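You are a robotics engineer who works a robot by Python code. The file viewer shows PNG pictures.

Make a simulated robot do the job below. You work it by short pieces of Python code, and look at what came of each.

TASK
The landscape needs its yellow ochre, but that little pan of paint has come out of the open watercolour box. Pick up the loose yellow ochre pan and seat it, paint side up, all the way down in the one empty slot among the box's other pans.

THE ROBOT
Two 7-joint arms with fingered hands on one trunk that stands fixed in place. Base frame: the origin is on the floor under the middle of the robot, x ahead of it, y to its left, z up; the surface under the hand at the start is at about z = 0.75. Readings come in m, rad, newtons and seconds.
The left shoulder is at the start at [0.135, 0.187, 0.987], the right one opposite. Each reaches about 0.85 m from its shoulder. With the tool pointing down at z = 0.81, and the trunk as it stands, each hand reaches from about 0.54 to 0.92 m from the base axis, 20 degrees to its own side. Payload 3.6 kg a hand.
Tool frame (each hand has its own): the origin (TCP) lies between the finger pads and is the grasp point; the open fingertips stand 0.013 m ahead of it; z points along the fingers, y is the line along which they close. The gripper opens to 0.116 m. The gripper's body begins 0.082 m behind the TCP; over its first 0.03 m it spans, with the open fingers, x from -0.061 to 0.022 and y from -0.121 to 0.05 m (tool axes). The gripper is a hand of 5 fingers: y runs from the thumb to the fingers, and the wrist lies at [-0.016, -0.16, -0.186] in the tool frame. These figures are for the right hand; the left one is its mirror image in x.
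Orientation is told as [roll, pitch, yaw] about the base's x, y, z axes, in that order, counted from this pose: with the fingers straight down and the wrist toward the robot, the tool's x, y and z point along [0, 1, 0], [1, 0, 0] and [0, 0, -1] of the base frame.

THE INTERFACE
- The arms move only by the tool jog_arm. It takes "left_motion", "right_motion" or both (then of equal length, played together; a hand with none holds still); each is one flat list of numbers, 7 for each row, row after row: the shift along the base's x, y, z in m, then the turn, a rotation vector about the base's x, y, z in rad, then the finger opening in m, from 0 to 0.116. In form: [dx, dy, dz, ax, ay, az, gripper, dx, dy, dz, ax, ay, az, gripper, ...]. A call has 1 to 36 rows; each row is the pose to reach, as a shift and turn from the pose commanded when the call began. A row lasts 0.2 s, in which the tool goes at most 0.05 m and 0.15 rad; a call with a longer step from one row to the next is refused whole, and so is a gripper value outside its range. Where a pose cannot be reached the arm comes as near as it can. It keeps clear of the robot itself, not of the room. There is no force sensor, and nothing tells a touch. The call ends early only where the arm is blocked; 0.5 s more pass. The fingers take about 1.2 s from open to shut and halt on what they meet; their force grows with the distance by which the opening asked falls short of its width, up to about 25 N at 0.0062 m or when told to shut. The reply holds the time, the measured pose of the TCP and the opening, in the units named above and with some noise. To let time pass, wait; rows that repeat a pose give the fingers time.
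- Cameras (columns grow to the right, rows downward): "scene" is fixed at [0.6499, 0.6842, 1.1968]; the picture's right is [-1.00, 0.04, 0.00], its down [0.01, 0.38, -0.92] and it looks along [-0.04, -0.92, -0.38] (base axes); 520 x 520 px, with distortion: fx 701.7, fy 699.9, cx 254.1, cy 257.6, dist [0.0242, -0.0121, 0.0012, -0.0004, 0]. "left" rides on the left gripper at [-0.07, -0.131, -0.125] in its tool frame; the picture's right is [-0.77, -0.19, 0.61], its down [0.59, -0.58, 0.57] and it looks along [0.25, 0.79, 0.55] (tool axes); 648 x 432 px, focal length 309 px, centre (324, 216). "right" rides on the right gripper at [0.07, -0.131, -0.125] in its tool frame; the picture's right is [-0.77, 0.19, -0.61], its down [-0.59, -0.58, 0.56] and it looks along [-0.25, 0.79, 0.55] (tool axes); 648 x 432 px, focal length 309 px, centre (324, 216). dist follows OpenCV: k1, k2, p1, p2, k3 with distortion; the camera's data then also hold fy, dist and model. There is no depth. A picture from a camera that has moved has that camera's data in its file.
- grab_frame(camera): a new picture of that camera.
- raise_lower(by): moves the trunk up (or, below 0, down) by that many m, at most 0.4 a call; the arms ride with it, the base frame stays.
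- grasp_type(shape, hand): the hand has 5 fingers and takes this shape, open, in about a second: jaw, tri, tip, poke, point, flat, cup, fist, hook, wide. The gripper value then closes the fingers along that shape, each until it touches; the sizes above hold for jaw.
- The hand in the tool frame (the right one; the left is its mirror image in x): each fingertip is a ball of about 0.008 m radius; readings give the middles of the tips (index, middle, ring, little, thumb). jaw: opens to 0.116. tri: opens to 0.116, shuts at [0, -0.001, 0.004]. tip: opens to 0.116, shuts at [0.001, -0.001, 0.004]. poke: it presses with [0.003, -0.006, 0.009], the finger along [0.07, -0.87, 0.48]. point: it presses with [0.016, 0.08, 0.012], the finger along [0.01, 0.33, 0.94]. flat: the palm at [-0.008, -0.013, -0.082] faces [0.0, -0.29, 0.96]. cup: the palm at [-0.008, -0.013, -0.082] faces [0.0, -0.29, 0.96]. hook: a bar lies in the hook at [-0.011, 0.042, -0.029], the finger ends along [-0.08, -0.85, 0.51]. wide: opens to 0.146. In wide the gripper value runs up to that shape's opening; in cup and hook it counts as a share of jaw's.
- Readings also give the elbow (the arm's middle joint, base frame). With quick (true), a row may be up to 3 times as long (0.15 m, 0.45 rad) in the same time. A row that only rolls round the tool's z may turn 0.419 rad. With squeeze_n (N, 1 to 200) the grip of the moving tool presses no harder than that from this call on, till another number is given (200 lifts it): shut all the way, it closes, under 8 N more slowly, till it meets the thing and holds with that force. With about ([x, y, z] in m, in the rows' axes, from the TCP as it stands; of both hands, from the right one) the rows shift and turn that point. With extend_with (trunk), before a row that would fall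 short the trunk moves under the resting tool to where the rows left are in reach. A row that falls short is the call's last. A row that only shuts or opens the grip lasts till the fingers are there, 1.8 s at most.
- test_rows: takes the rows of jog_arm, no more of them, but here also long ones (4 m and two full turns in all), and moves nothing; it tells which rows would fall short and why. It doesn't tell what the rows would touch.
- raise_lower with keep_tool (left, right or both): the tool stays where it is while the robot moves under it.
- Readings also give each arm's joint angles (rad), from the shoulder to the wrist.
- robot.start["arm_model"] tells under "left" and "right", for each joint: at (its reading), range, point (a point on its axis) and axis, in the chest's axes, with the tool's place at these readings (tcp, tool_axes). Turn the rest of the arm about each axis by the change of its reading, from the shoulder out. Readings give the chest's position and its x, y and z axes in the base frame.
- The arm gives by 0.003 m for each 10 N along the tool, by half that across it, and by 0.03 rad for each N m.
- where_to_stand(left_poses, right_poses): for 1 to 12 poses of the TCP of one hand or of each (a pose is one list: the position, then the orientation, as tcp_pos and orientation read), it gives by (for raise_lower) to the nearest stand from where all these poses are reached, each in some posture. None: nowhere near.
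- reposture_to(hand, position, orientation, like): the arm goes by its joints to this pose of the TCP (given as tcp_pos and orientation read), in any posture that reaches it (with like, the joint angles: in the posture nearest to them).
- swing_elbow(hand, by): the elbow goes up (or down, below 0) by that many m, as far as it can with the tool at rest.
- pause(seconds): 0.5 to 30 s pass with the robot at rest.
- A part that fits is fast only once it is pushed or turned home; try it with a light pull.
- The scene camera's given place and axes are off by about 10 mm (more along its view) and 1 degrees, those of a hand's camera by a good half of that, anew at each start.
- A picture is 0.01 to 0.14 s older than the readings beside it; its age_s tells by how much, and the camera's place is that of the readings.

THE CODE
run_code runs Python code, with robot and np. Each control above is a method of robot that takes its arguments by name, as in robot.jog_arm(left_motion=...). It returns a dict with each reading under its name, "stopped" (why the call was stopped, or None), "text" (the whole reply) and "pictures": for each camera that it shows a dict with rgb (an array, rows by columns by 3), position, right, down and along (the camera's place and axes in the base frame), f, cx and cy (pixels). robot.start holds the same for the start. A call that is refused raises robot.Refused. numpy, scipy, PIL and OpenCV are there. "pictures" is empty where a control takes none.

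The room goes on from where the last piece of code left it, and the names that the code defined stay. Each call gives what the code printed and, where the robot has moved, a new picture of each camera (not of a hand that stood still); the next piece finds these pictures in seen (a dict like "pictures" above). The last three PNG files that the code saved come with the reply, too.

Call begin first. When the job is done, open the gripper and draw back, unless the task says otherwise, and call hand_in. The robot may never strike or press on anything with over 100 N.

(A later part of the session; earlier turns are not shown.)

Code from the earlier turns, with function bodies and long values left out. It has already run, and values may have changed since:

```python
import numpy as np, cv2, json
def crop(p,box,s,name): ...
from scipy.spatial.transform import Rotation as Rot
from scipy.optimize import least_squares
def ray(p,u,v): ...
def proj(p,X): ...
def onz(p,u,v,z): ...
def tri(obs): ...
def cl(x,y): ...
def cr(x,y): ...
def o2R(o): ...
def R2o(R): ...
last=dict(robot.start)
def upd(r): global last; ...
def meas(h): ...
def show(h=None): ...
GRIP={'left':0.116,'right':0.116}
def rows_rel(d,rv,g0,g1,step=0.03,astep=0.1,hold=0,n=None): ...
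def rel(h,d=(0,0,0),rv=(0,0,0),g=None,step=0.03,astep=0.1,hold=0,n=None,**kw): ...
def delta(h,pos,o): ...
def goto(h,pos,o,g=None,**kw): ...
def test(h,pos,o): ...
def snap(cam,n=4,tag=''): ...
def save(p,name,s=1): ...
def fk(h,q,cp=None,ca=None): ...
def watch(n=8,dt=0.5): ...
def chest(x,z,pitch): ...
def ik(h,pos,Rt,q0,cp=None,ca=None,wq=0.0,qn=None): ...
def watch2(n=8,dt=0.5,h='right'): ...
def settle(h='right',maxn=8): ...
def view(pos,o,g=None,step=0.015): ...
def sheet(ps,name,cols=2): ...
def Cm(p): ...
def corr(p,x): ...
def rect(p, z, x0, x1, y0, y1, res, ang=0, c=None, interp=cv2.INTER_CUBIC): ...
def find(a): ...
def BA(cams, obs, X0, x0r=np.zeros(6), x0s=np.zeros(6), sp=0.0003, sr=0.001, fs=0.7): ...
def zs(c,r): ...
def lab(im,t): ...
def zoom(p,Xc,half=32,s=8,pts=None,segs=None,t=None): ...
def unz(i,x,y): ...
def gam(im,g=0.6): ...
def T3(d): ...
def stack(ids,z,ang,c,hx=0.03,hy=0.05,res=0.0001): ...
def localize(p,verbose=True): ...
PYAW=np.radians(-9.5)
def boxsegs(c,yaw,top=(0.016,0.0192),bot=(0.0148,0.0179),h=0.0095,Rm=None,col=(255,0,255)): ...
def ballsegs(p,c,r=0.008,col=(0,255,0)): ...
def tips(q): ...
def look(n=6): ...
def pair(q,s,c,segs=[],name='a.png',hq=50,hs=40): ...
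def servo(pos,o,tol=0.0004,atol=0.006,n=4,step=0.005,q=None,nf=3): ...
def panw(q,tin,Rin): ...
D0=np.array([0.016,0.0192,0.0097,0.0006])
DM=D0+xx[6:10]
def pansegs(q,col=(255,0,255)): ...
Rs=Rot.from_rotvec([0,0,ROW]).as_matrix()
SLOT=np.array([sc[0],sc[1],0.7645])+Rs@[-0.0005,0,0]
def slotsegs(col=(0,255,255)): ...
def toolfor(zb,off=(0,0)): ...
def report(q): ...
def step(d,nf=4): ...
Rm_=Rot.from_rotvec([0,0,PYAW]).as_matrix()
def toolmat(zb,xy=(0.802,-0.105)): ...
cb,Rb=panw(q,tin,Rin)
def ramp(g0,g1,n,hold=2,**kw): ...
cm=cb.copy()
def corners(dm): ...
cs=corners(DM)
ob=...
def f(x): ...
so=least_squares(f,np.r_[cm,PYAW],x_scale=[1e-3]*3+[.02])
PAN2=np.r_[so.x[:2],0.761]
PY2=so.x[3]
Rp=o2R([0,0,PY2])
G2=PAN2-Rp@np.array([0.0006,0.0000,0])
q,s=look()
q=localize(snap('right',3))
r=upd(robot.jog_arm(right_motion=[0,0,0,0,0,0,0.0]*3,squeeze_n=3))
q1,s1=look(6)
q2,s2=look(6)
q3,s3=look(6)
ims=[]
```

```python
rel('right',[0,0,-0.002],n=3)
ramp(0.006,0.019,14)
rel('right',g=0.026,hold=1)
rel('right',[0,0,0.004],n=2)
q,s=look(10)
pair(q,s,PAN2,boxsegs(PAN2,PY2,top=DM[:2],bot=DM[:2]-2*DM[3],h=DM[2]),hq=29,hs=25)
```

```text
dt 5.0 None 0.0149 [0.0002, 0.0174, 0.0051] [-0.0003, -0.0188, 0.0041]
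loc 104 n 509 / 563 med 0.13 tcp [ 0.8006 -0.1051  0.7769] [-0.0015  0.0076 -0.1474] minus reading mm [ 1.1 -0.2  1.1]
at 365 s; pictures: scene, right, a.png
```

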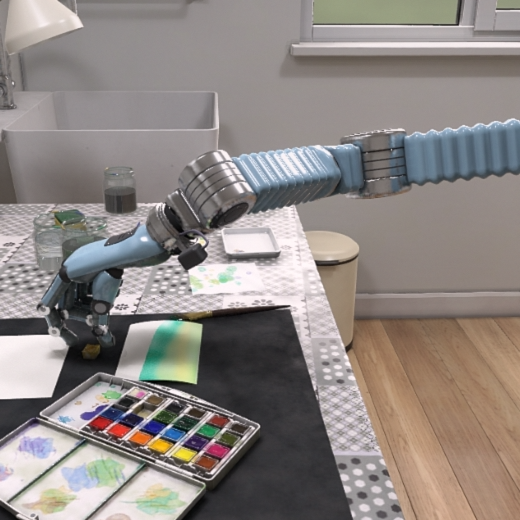

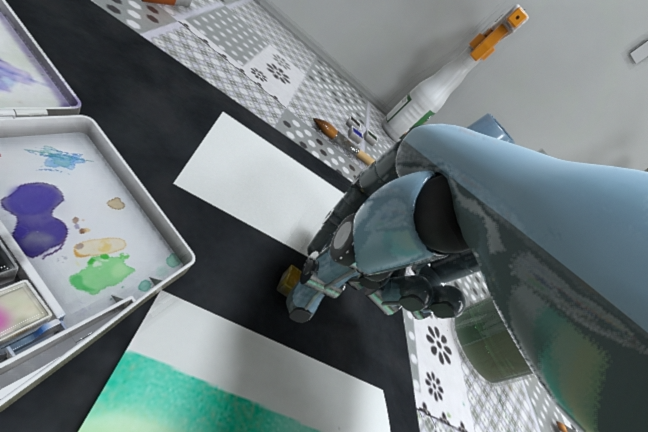

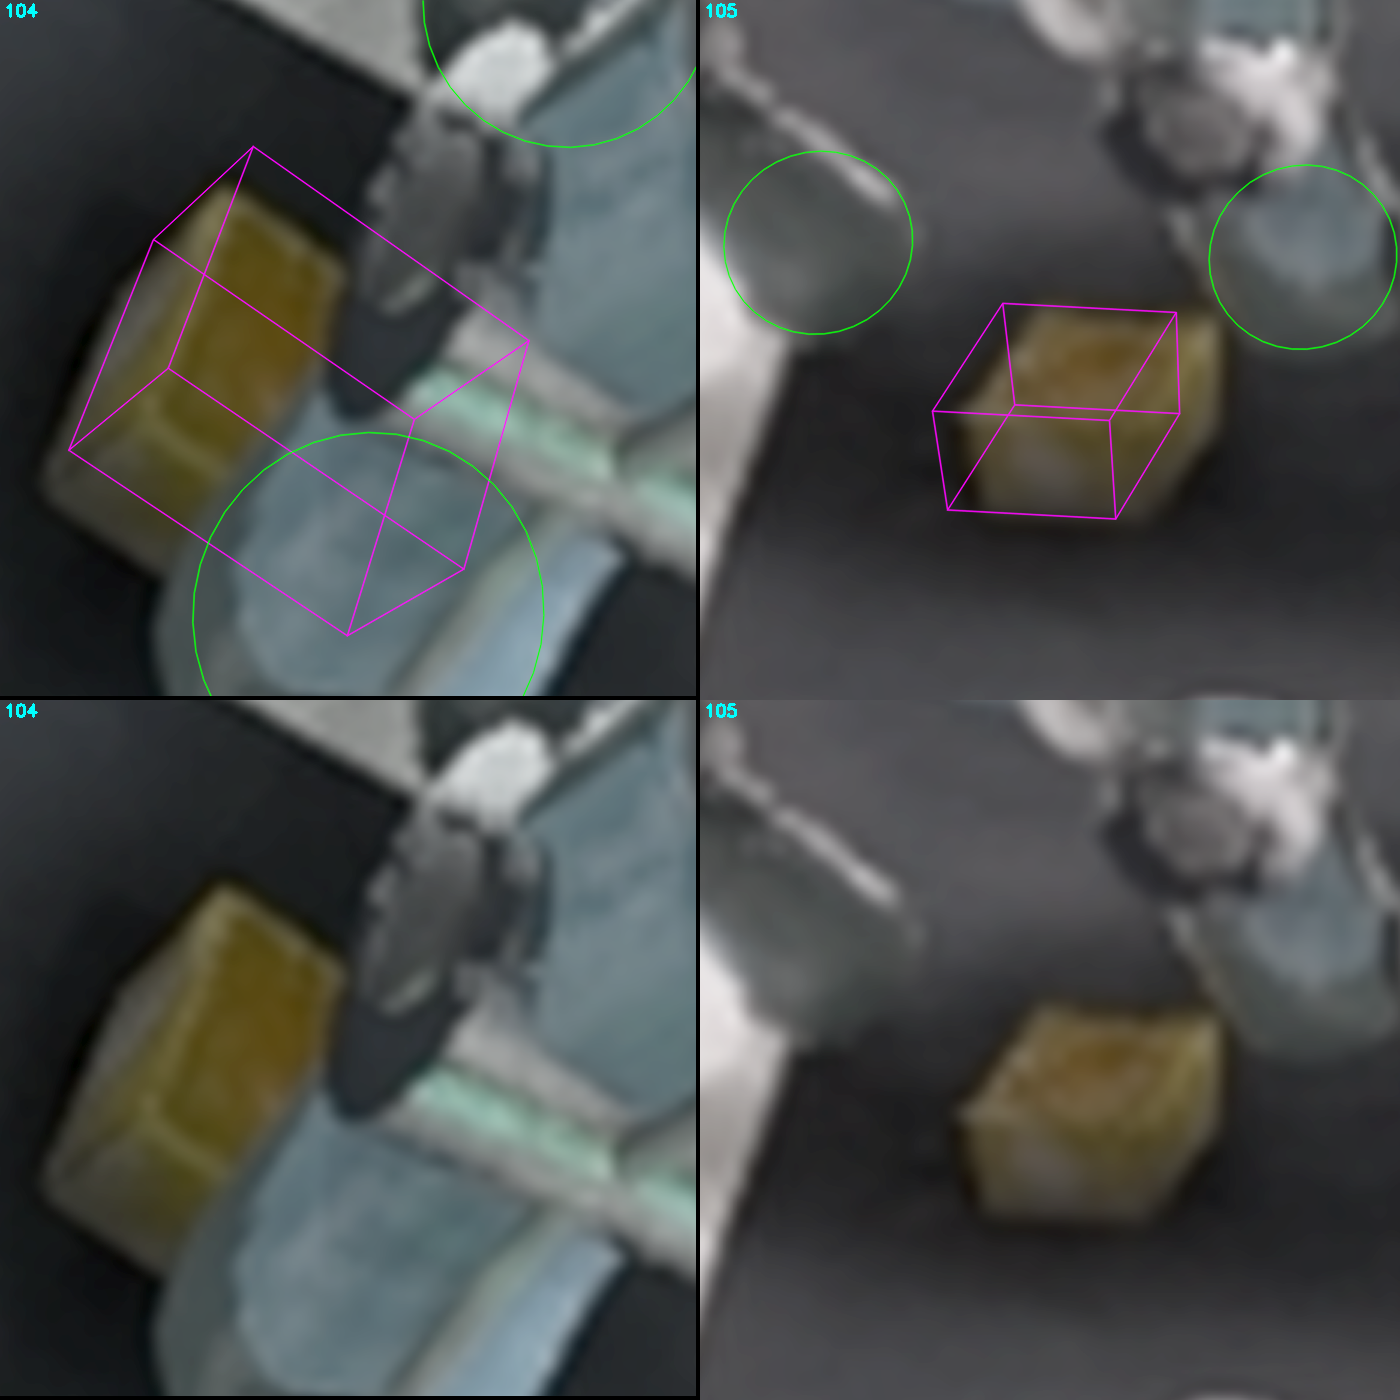

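```python
def fitflat(q,s,pq,ps,x0):
    ob=[(q,k,np.array(unz(q['id'],*v))) for k,v in pq.items()]+[(s,k,np.array(unz(s['id'],*v))) for k,v in ps.items()]
    def f(x): return np.concatenate([proj(p,x[:3]+Rot.from_rotvec([0,0,x[3]]).apply(cs[k]))[0]-uv for p,k,uv in ob])
    so=least_squares(f,x0,x_scale=[1e-3]*3+[.02]);print(so.x,np.degrees(so.x[3]),so.fun.round(1));return so.x
xf=fitflat(q,s,dict(A=(224,180),D=(145,405),Db=(38,485),Ab=(120,280)),dict(A=(258,412),D=(440,422),Ab=(282,515),Db=(447,523),B=(338,305),C=(522,315)),np.r_[PAN2,PY2])
PAN3=np.r_[xf[:2],0.761];PY3=xf[3]
Rp=o2R([0,0.05,PY3]);G3=PAN3-Rp@np.array([0.0006,-0.0003,0.006])
rel('right',g=0.023,hold=2)
q=servo([G3[0],G3[1],0.7745],Rp,step=0.002,n=2,tol=0.0005,atol=0.01)
q=servo([G3[0],G3[1],0.7695],Rp,q=q,step=0.002,n=1,tol=0.0005,atol=0.01)
d=np.array([G3[0],G3[1],0.7671])-q['tcp'];rel('right',d,n=3)
rel('right',g=0.0185,hold=2)
q,s=look();print(G3,last['right_gripper_width'],tips(q))
pair(q,s,PAN3,boxsegs(PAN3,PY3,top=DM[:2],bot=DM[:2]-2*DM[3],h=DM[2]),hq=29,hs=25)
```

```text
[ 0.7974 -0.1033  0.7613 -0.1563] -8.954641471440192 [ 0.3  0.  -0.6  0.1 -0.1  0.3  0.6 -0.5  0.6  0.1  0.2  0.1 -0.  -0.2  0.2 -0.  -0.   0.1 -0.8  0.1]
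loc 106 n 521 / 563 med 0.13 tcp [ 0.8007 -0.1051  0.7769] [-0.0016  0.0075 -0.1474] minus reading mm [ 1.2 -0.2  1.1]
loc 107 n 523 / 563 med 0.12 tcp [ 0.7976 -0.1045  0.7744] [ 0.0016  0.0472 -0.1537] minus reading mm [-0.1 -0.3 -0.4]
servo err mm [0.3  0.48 0.1 ] [-0.001  0.003 -0.002]
loc 108 n 463 / 501 med 0.13 tcp [ 0.7983 -0.1039  0.7698] [ 0.0016  0.0471 -0.1538] minus reading mm [ 0.5 -0.2  0.3]
servo err mm [-0.42 -0.05 -0.27] [-0.001  0.003 -0.002]
loc 109 n 489 / 533 med 0.13 tcp [ 0.798  -0.1041  0.7667] [ 0.0016  0.0472 -0.1538] minus reading mm [ 1.  -0.4 -0. ]
[ 0.7979 -0.104   0.767 ] 0.0165 [[ 0.8157 -0.1063  0.7621]
 [ 0.7804 -0.1011  0.7629]]
at 377 s; pictures: scene, right, a.png
```

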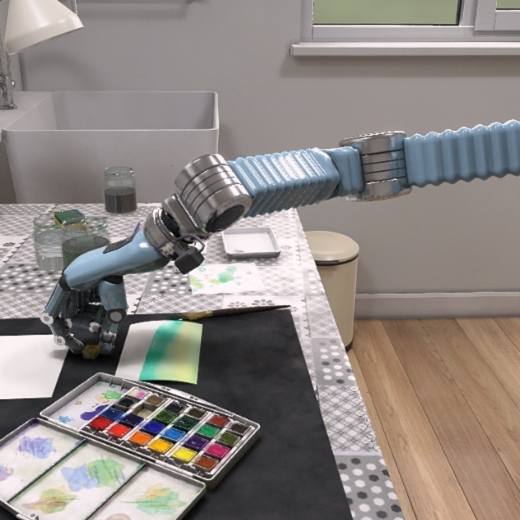

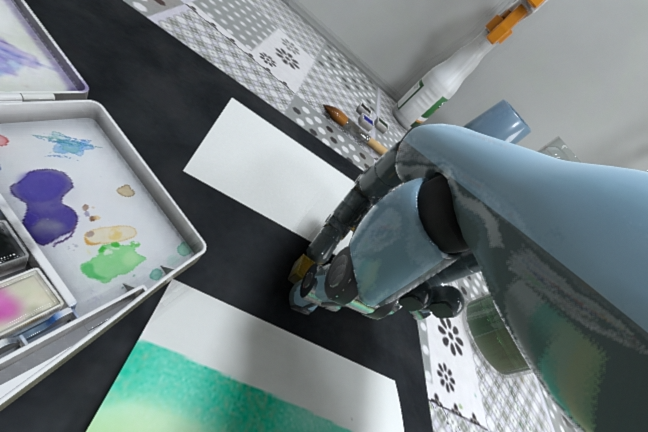

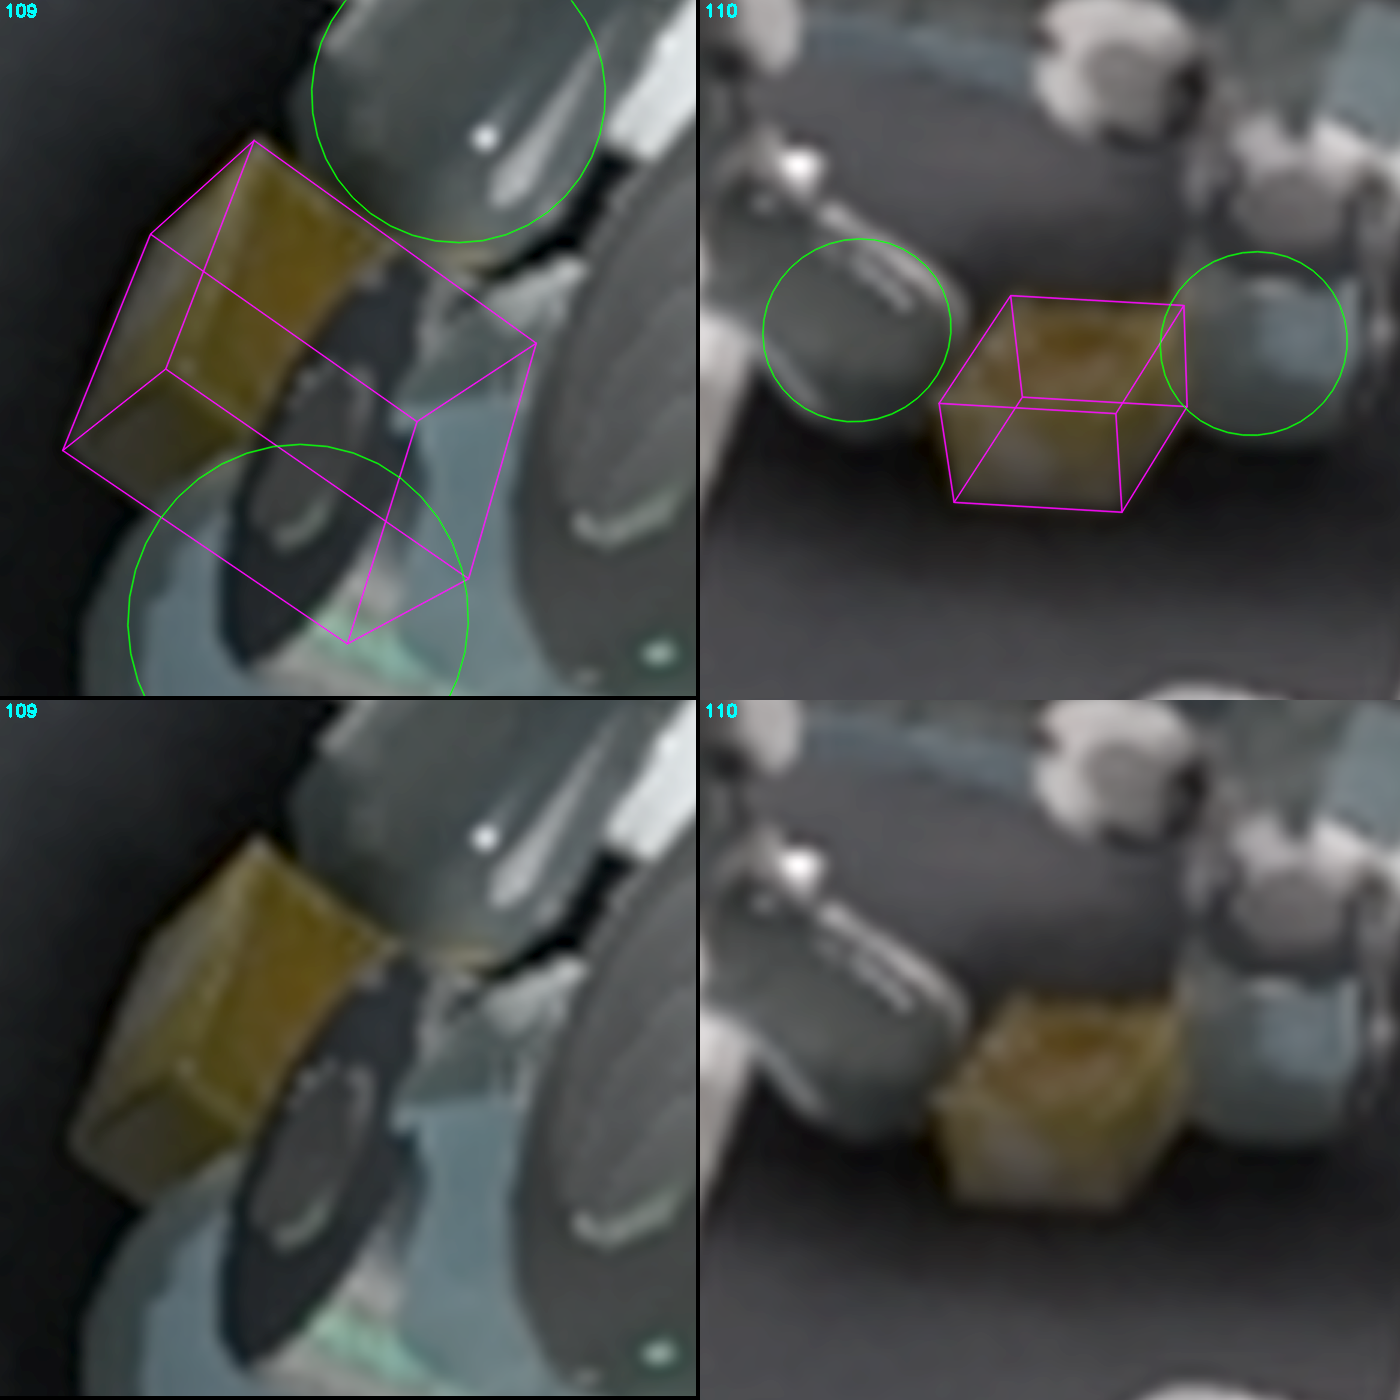

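```python
r=upd(robot.jog_arm(right_motion=[0,0,0,0,0,0,0.0]*3,squeeze_n=2));GRIP['right']=0.0
print(r['stopped'],r['right_gripper_width'],r['right_fingertips'])
q1,s1=look(6);qg=q1
rel('right',[0,0,0.006],step=0.001)
q2,s2=look(6);print(last['right_gripper_width'])
upd(robot.pause(seconds=15));q3,s3=look(6);print(last['right_gripper_width'])
ims=[]
for qq,ss in[(q1,s1),(q2,s2),(q3,s3)]: ims.append(gam(zoom(qq,qq['tcp']+qq['Rt']@[0.008,0,0.012],half=21,s=12),0.55))
for qq,ss in[(q1,s1),(q2,s2),(q3,s3)]: ims.append(gam(zoom(ss,qq['tcp']+qq['Rt']@[0,0,0.01],half=21,s=12),0.55))
sheet(ims,'a.png',3)
```

```text
None 0.0113 [[0.0013, 0.0121, 0.0049], [-0.0088, -0.0208, -0.0452], [-0.0259, -0.0265, -0.0561], [-0.0369, -0.029, -0.064], [0.0, -0.0165, 0.0025]]
loc 111 n 493 / 539 med 0.13 tcp [ 0.798  -0.1041  0.7668] [ 0.0017  0.047  -0.1537] minus reading mm [ 1.  -0.4 -0. ]
loc 113 n 524 / 564 med 0.13 tcp [ 0.7978 -0.1042  0.7724] [ 0.0016  0.0472 -0.1537] minus reading mm [-0.4 -0.7 -0.1]
0.0111
loc 115 n 528 / 568 med 0.14 tcp [ 0.7978 -0.1042  0.7724] [ 0.0016  0.0472 -0.1537] minus reading mm [-0.4 -0.7 -0.1]
0.0111
at 401 s; pictures: scene, right, a.png
```

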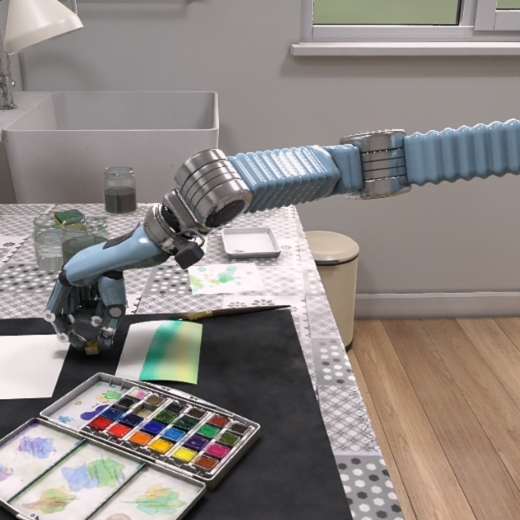

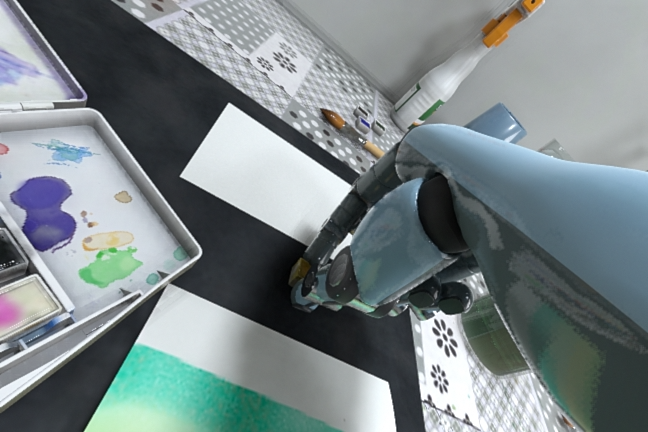

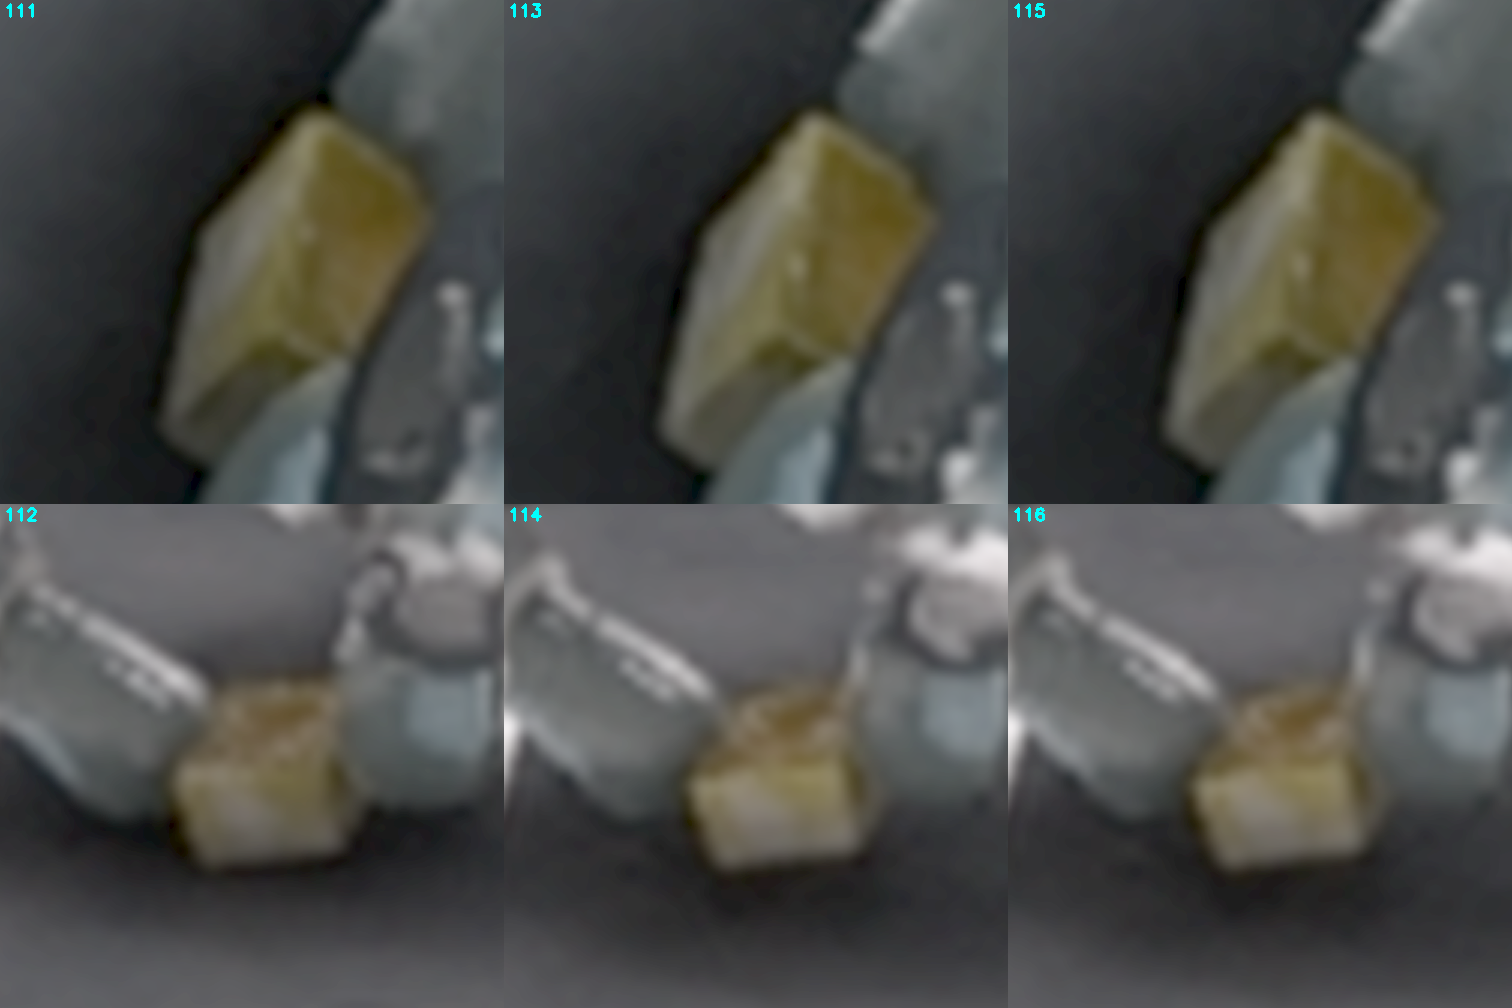

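```python
Rin0=qg['Rt'].T@Rot.from_rotvec([0,0,PY3]).as_matrix();tin0=qg['Rt'].T@(PAN3-qg['tcp']);print(tin0)
rel('right',[0,0,0.012],step=0.003)
HV=[]
for pos,o in[([0.84,-0.09,0.785],[0,0.047,-0.154]),([0.80,-0.08,0.79],[0,0.047,-0.55]),([0.78,-0.08,0.79],[0,0.047,0.3]),([0.76,-0.06,0.80],[0,0.047,0.75])]:
    goto('right',pos,o,step=0.006,astep=0.04);HV.append(look(10));print(last['right_gripper_width'])
HV=[(q3,s3)]+HV
ims=[]
for q_,s_ in HV:
    c,Rw=panw(q_,tin0,Rin0);ims.append(gam(zoom(s_,c-[0,0,0.004],half=18,s=14),0.6))
sheet(ims,'a.png',3)
ims=[]
for q_,s_ in HV:
    c,Rw=panw(q_,tin0,Rin0);ims.append(gam(zoom(q_,c+Rw@[0,0.008,-0.004],half=21,s=12),0.55))
sheet(ims,'b.png',3)
```

```text
[ 0.0007 -0.0004  0.0058]
loc 117 n 565 / 591 med 0.11 tcp [ 0.8397 -0.0913  0.7849] [ 0.0012  0.0491 -0.1614] minus reading mm [0.6 0.8 0.3]
0.0111
loc 119 n 510 / 540 med 0.12 tcp [ 0.8004 -0.0797  0.7904] [-0.0021  0.0496 -0.5453] minus reading mm [ 0.4 -0.6 -0.5]
0.0111
loc 121 n 629 / 704 med 0.16 tcp [ 0.7809 -0.0796  0.7896] [0.0031 0.0466 0.2991] minus reading mm [ 0.7 -0.4 -0.1]
0.0111
loc 123 n 390 / 438 med 0.19 tcp [ 0.7608 -0.0593  0.7999] [-0.0002  0.0482  0.7498] minus reading mm [-0.   1.2 -0.9]
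0.0111
at 422 s; pictures: scene, right, a.png, b.png
```

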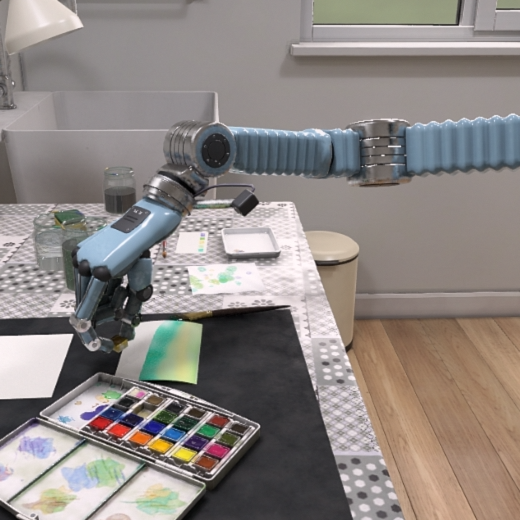

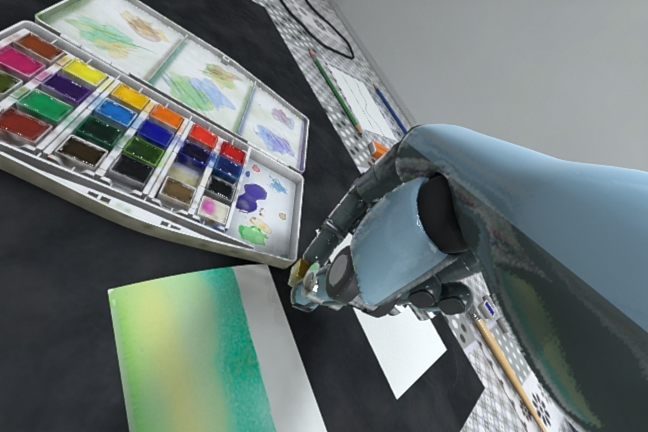

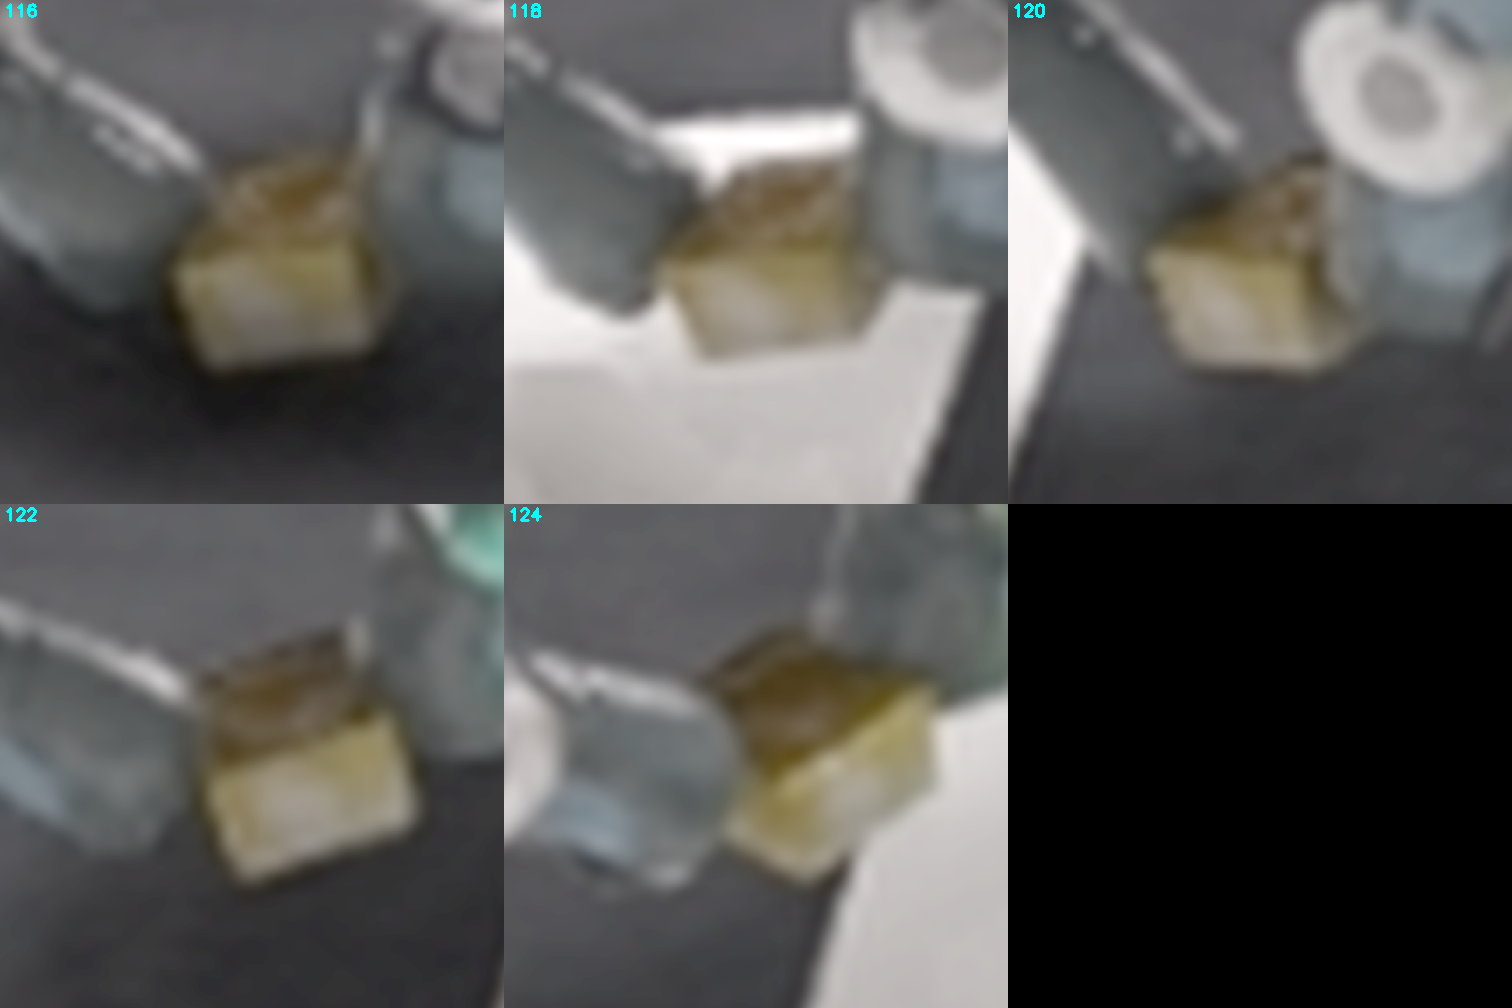

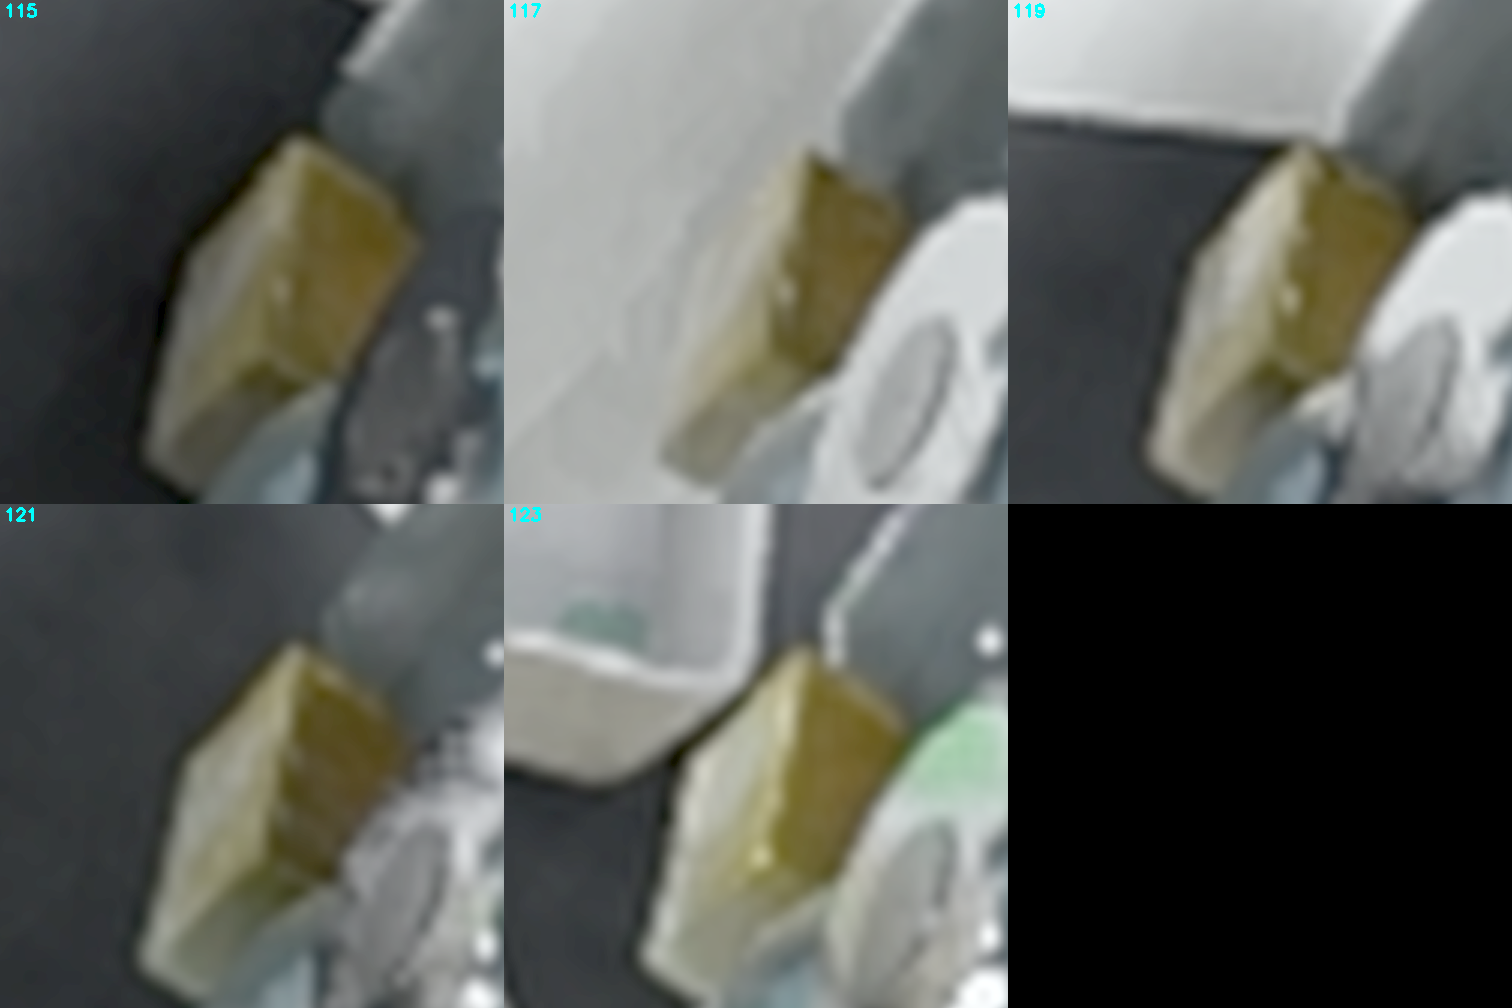

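```python
picks={116:dict(A=(174,261),D=(356,243),Ab=(210,372),Db=(376,348)),118:dict(A=(156,265),D=(341,244),Ab=(196,364),Db=(360,342),B=(241,165)),
120:dict(A=(138,251),D=(292,262),Ab=(178,365),Db=(310,372)),122:dict(A=(208,264),D=(390,208),Ab=(243,382),Db=(418,318),B=(192,178),C=(350,118)),
124:dict(A=(274,278),D=(426,178),Ab=(301,382),Db=(436,278),C=(296,118)),
115:dict(A=(298,132),D=(268,358),Db=(143,460),Ab=(185,255)),117:dict(A=(302,143),D=(268,358),Db=(151,462)),119:dict(A=(295,138),D=(267,358),Db=(137,460),Ab=(187,257)),
121:dict(A=(298,138),D=(267,361),Db=(139,460),Ab=(185,256)),123:dict(A=(299,141),D=(260,358),Db=(136,459),Ab=(182,258))}
OB=[]
for q_,s_ in HV:
    for p in(q_,s_):
        for k,xy in picks.get(p['id'],{}).items(): OB.append((q_,p,k,np.array(unz(p['id'],*xy))))
def f(x):
    tin=tin0+x[:3];Rin=Rin0@Rot.from_rotvec(x[3:6]).as_matrix();cs=corners(D0+x[6:10]);r=[]
    for q_,p,k,uv in OB:
        c,Rw=panw(q_,tin,Rin);e=proj(p,c+Rw@np.array(cs[k]))[0]-uv
        if p['cam']=='scene':e=e+x[10:12]
        r+=list(e/0.4)
    return np.r_[r,x[6:10]/[.0003,.0002,.0003,.0002],x[10:12]/0.3]
so=least_squares(f,np.zeros(12),x_scale=np.r_[[1e-3]*3,[.02]*3,[1e-3]*4,1,1]);xx=so.x
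print(xx[:3]*1000,np.degrees(xx[3:6]),(D0+xx[6:10])*1000,xx[10:],np.sqrt(np.mean(so.fun**2))*.4)
sdv=np.sqrt(np.diag(np.linalg.inv(so.jac.T@so.jac)));print(sdv[:3]*1000,np.degrees(sdv[3:6]))
tin=tin0+xx[:3];Rin=Rin0@Rot.from_rotvec(xx[3:6]).as_matrix();DM=D0+xx[6:10];cs=corners(DM);print(tin,'bottom centre in tool',tin+Rin@[0,0,-DM[2]],last['right_fingertips'])
ims=[]
for q_,s_ in HV:
    c,Rw=panw(q_,tin0,Rin0);ims.append(gam(zoom(s_,c-[0,0,0.004],half=18,s=14,segs=pansegs(q_)),0.6))
ims.append(gam(zoom(q_,c+Rw@[0,0.008,-0.004],half=21,s=12,segs=pansegs(q_)),0.55))
sheet(ims,'a.png',3)
```

```text
[-0.4206 -2.6538 -0.35  ] [ 3.2724 10.6328  2.8591] [15.9098 19.1751 10.1149  0.5644] [ 0.1612 -0.0881] 0.3939352114365862
[0.1508 0.2308 0.2671] [0.6431 0.5102 0.4389]
[ 0.0003 -0.0031  0.0054] bottom centre in tool [ 0.0008 -0.0045  0.0154] [[0.0013, 0.0121, 0.0049], [-0.0092, -0.0207, -0.0471], [-0.0264, -0.0255, -0.0559], [-0.0369, -0.029, -0.064], [0.0, -0.0165, 0.0025]]
at 422 s; pictures: a.png
```

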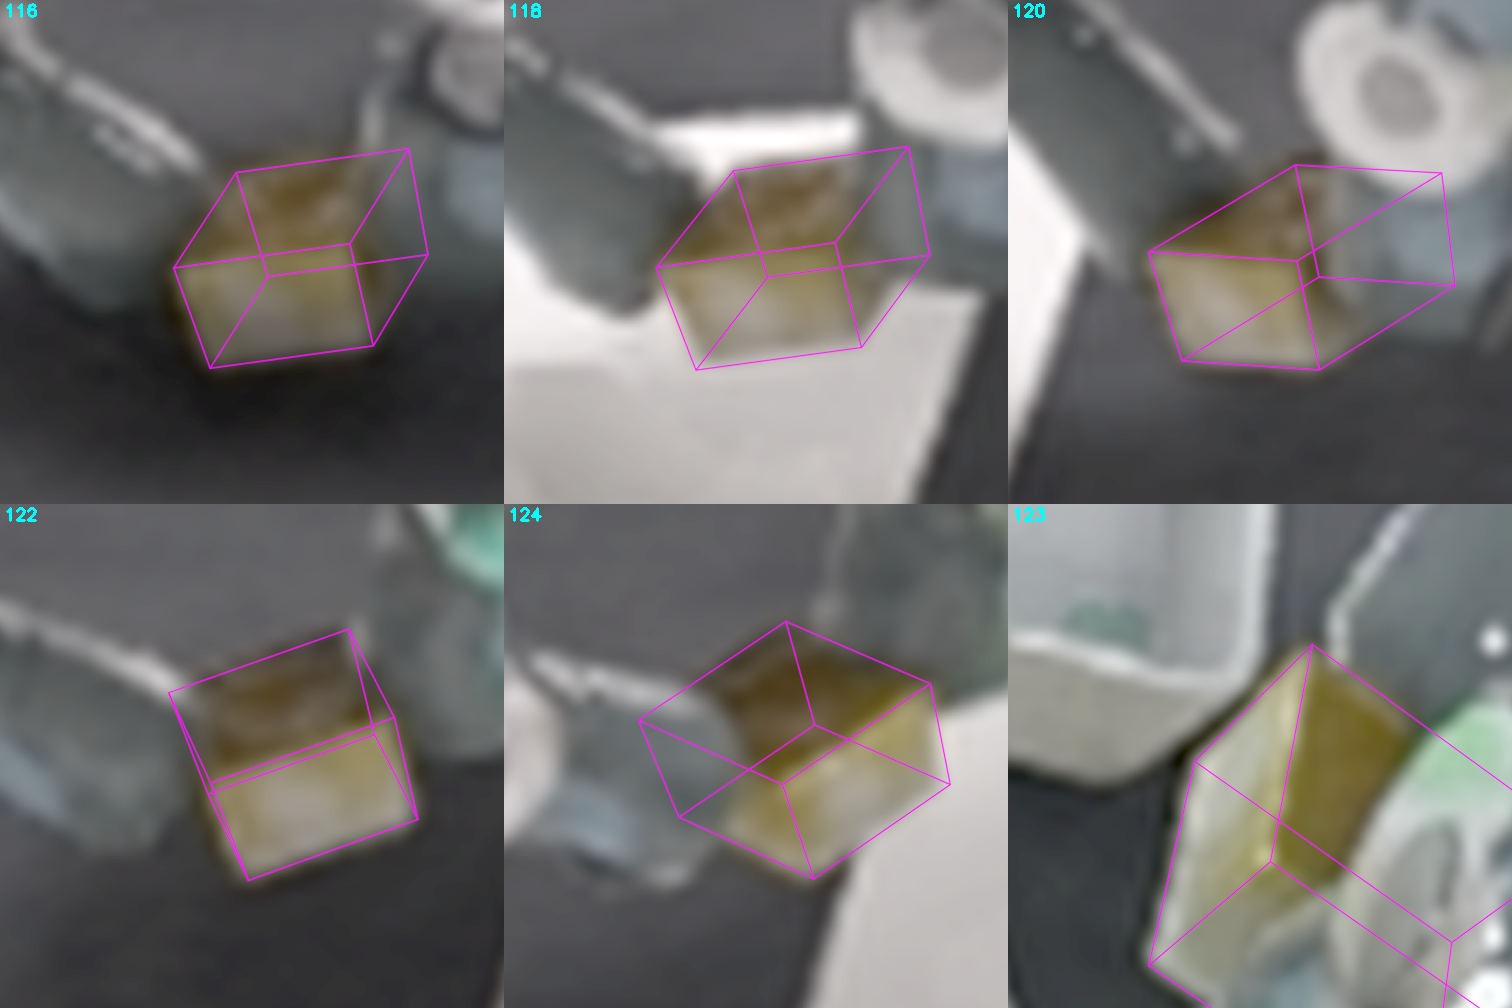

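```python
TILT=np.radians(4.5)
def toolfor(zb,off=(0,0)):
    Rw=Rs@Rot.from_rotvec([0,TILT,0]).as_matrix();Rt=Rw@Rin.T
    b=SLOT+Rs@[off[0]-0.0002,off[1],0]+[0,0,zb];c=b+Rw@[0,0,DM[2]];return c-Rt@tin,Rt
pos,Rt=toolfor(0.03);print(pos,R2o(Rt),test('right',pos,Rt).split('\n')[0])
rel('right',[0,0,0.012],step=0.004)
goto('right',pos,Rt,step=0.006,astep=0.03);settle()
q=servo(*toolfor(0.010),step=0.004,n=2,atol=0.008)
q=servo(*toolfor(0.003),q=q,step=0.002,n=1,atol=0.008)
q,s=look(10);report(q)
pair(q,s,SLOT+[0,0,0.004],pansegs(q)+slotsegs(),hq=29,hs=25)
```

```text
[0.7211 0.039  0.8102] [-0.055  -0.0613  0.9682] every row is in reach
loc 125 n 314 / 338 med 0.17 tcp [0.7207 0.0396 0.8091] [-0.0549 -0.0621  0.9717] minus reading mm [ 0.4  2.  -0. ]
loc 126 n 231 / 265 med 0.17 tcp [0.7206 0.0394 0.7901] [-0.0551 -0.0618  0.9627] minus reading mm [0.2 1.5 0.7]
loc 127 n 241 / 271 med 0.18 tcp [0.7218 0.0385 0.7909] [-0.0548 -0.0611  0.9717] minus reading mm [-0.1  1.4 -0.5]
servo err mm [-0.64  0.47 -0.7 ] [ 0.    -0.    -0.004]
loc 128 n 201 / 225 med 0.19 tcp [0.7208 0.0394 0.7828] [-0.0549 -0.0612  0.9714] minus reading mm [ 0.8  3.2 -0.9]
servo err mm [ 0.33 -0.41  0.42] [-0.    -0.    -0.003]
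loc 129 n 205 / 228 med 0.2 tcp [0.7208 0.0394 0.7828] [-0.0549 -0.0611  0.9715] minus reading mm [ 0.8  3.2 -0.9]
pan bottom vs slot rim (row,across,z) mm [-0.06  0.49  2.61] rot deg [0.  4.5 0.2] w 0.0111 [0.0013, 0.0121, 0.0049] [0.0, -0.0165, 0.0025]
at 439 s; pictures: scene, right, a.png
```

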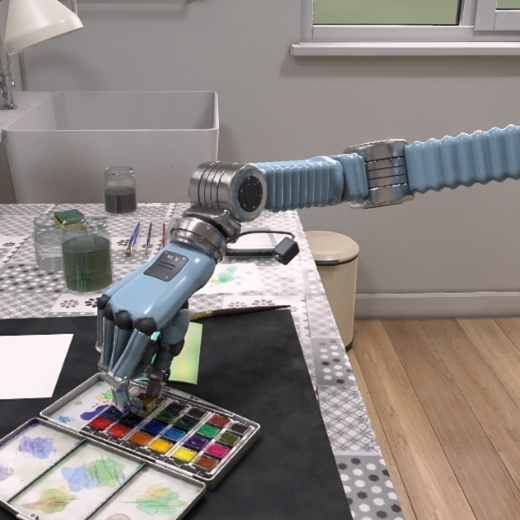

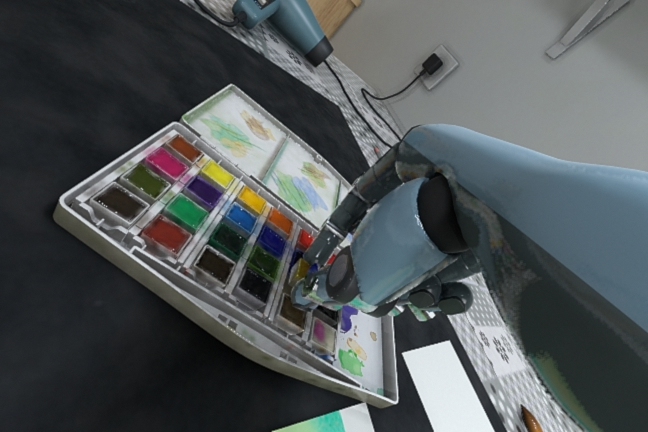

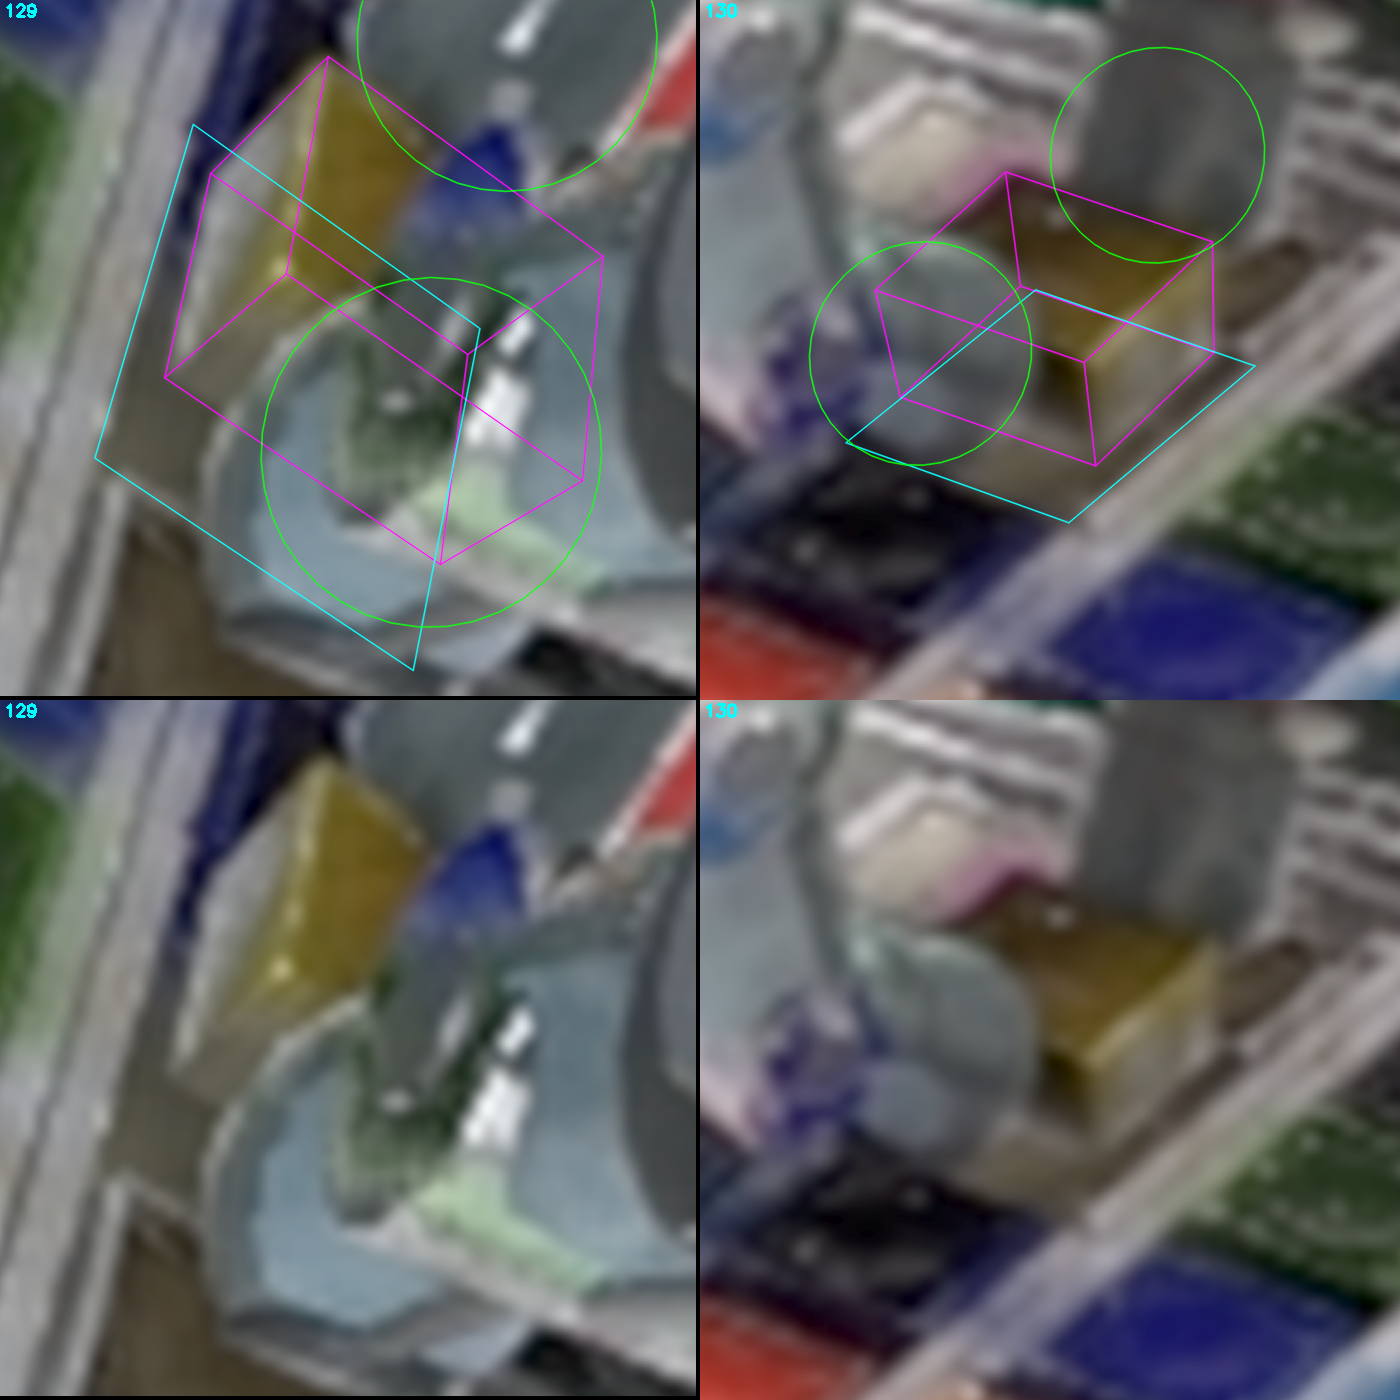

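```python
def rel_b(q):
    c,Rw=panw(q,tin,Rin);return Rs.T@(c+Rw@[0,0,-DM[2]]-SLOT)
lag=0
for i in range(6):
    b=rel_b(q);dy=-0.5*b[1] if abs(b[1])>0.0003 else 0
    q=step([0,dy,-0.001],3);b2=rel_b(q);lag+=0.001-(b[2]-b2[2]);print('   lag',round(lag*1000,2))
    if lag>0.0011 or b2[2]<-0.002: break
q,s=look(10);report(q)
pair(q,s,SLOT+[0,0,0.003],pansegs(q)+slotsegs(),hq=29,hs=25)
```

```text
pan bottom vs slot rim (row,across,z) mm [-0.15 -0.08  1.94] rot deg [0.  4.5 0.2] w 0.0111 [0.0013, 0.0121, 0.0049] [0.0, -0.0165, 0.0025]
   tcp [0.7212 0.039  0.7822] [0.7212, 0.0368, 0.7814]
   lag 0.33
pan bottom vs slot rim (row,across,z) mm [-0.32 -0.15  0.59] rot deg [0.  4.5 0.2] w 0.0111 [0.0013, 0.0121, 0.0049] [0.0, -0.0165, 0.0025]
   tcp [0.7212 0.0388 0.7808] [0.7215, 0.0367, 0.7813]
   lag -0.02
pan bottom vs slot rim (row,across,z) mm [ 0.1  -0.25  0.22] rot deg [-0.   4.5  0.2] w 0.0111 [0.0013, 0.0121, 0.0049] [0.0, -0.0165, 0.0025]
   tcp [0.7215 0.0391 0.7804] [0.7217, 0.0369, 0.7809]
   lag 0.61
pan bottom vs slot rim (row,across,z) mm [-0.58  0.31 -0.36] rot deg [0.  4.6 0.2] w 0.0111 [0.0013, 0.0121, 0.0049] [-0.0006, -0.0164, 0.004]
   tcp [0.7207 0.0389 0.7799] [0.7203, 0.0372, 0.7807]
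   lag 1.03
pan bottom vs slot rim (row,across,z) mm [-0.4   0.34 -0.45] rot deg [-0.   4.6  0.2] w 0.0108 [0.0013, 0.0121, 0.0049] [-0.0006, -0.0164, 0.004]
   tcp [0.7207 0.039  0.7798] [0.7204, 0.0374, 0.7806]
   lag 1.94
loc 136 n 195 / 218 med 0.2 tcp [0.7208 0.0391 0.7797] [-0.0552 -0.0604  0.9713] minus reading mm [ 0.4  1.7 -0.9]
pan bottom vs slot rim (row,across,z) mm [-0.37  0.31 -0.47] rot deg [-0.   4.6  0.2] w 0.0109 [0.0013, 0.0121, 0.0049] [-0.0006, -0.0164, 0.004]
at 452 s; pictures: scene, right, a.png
```

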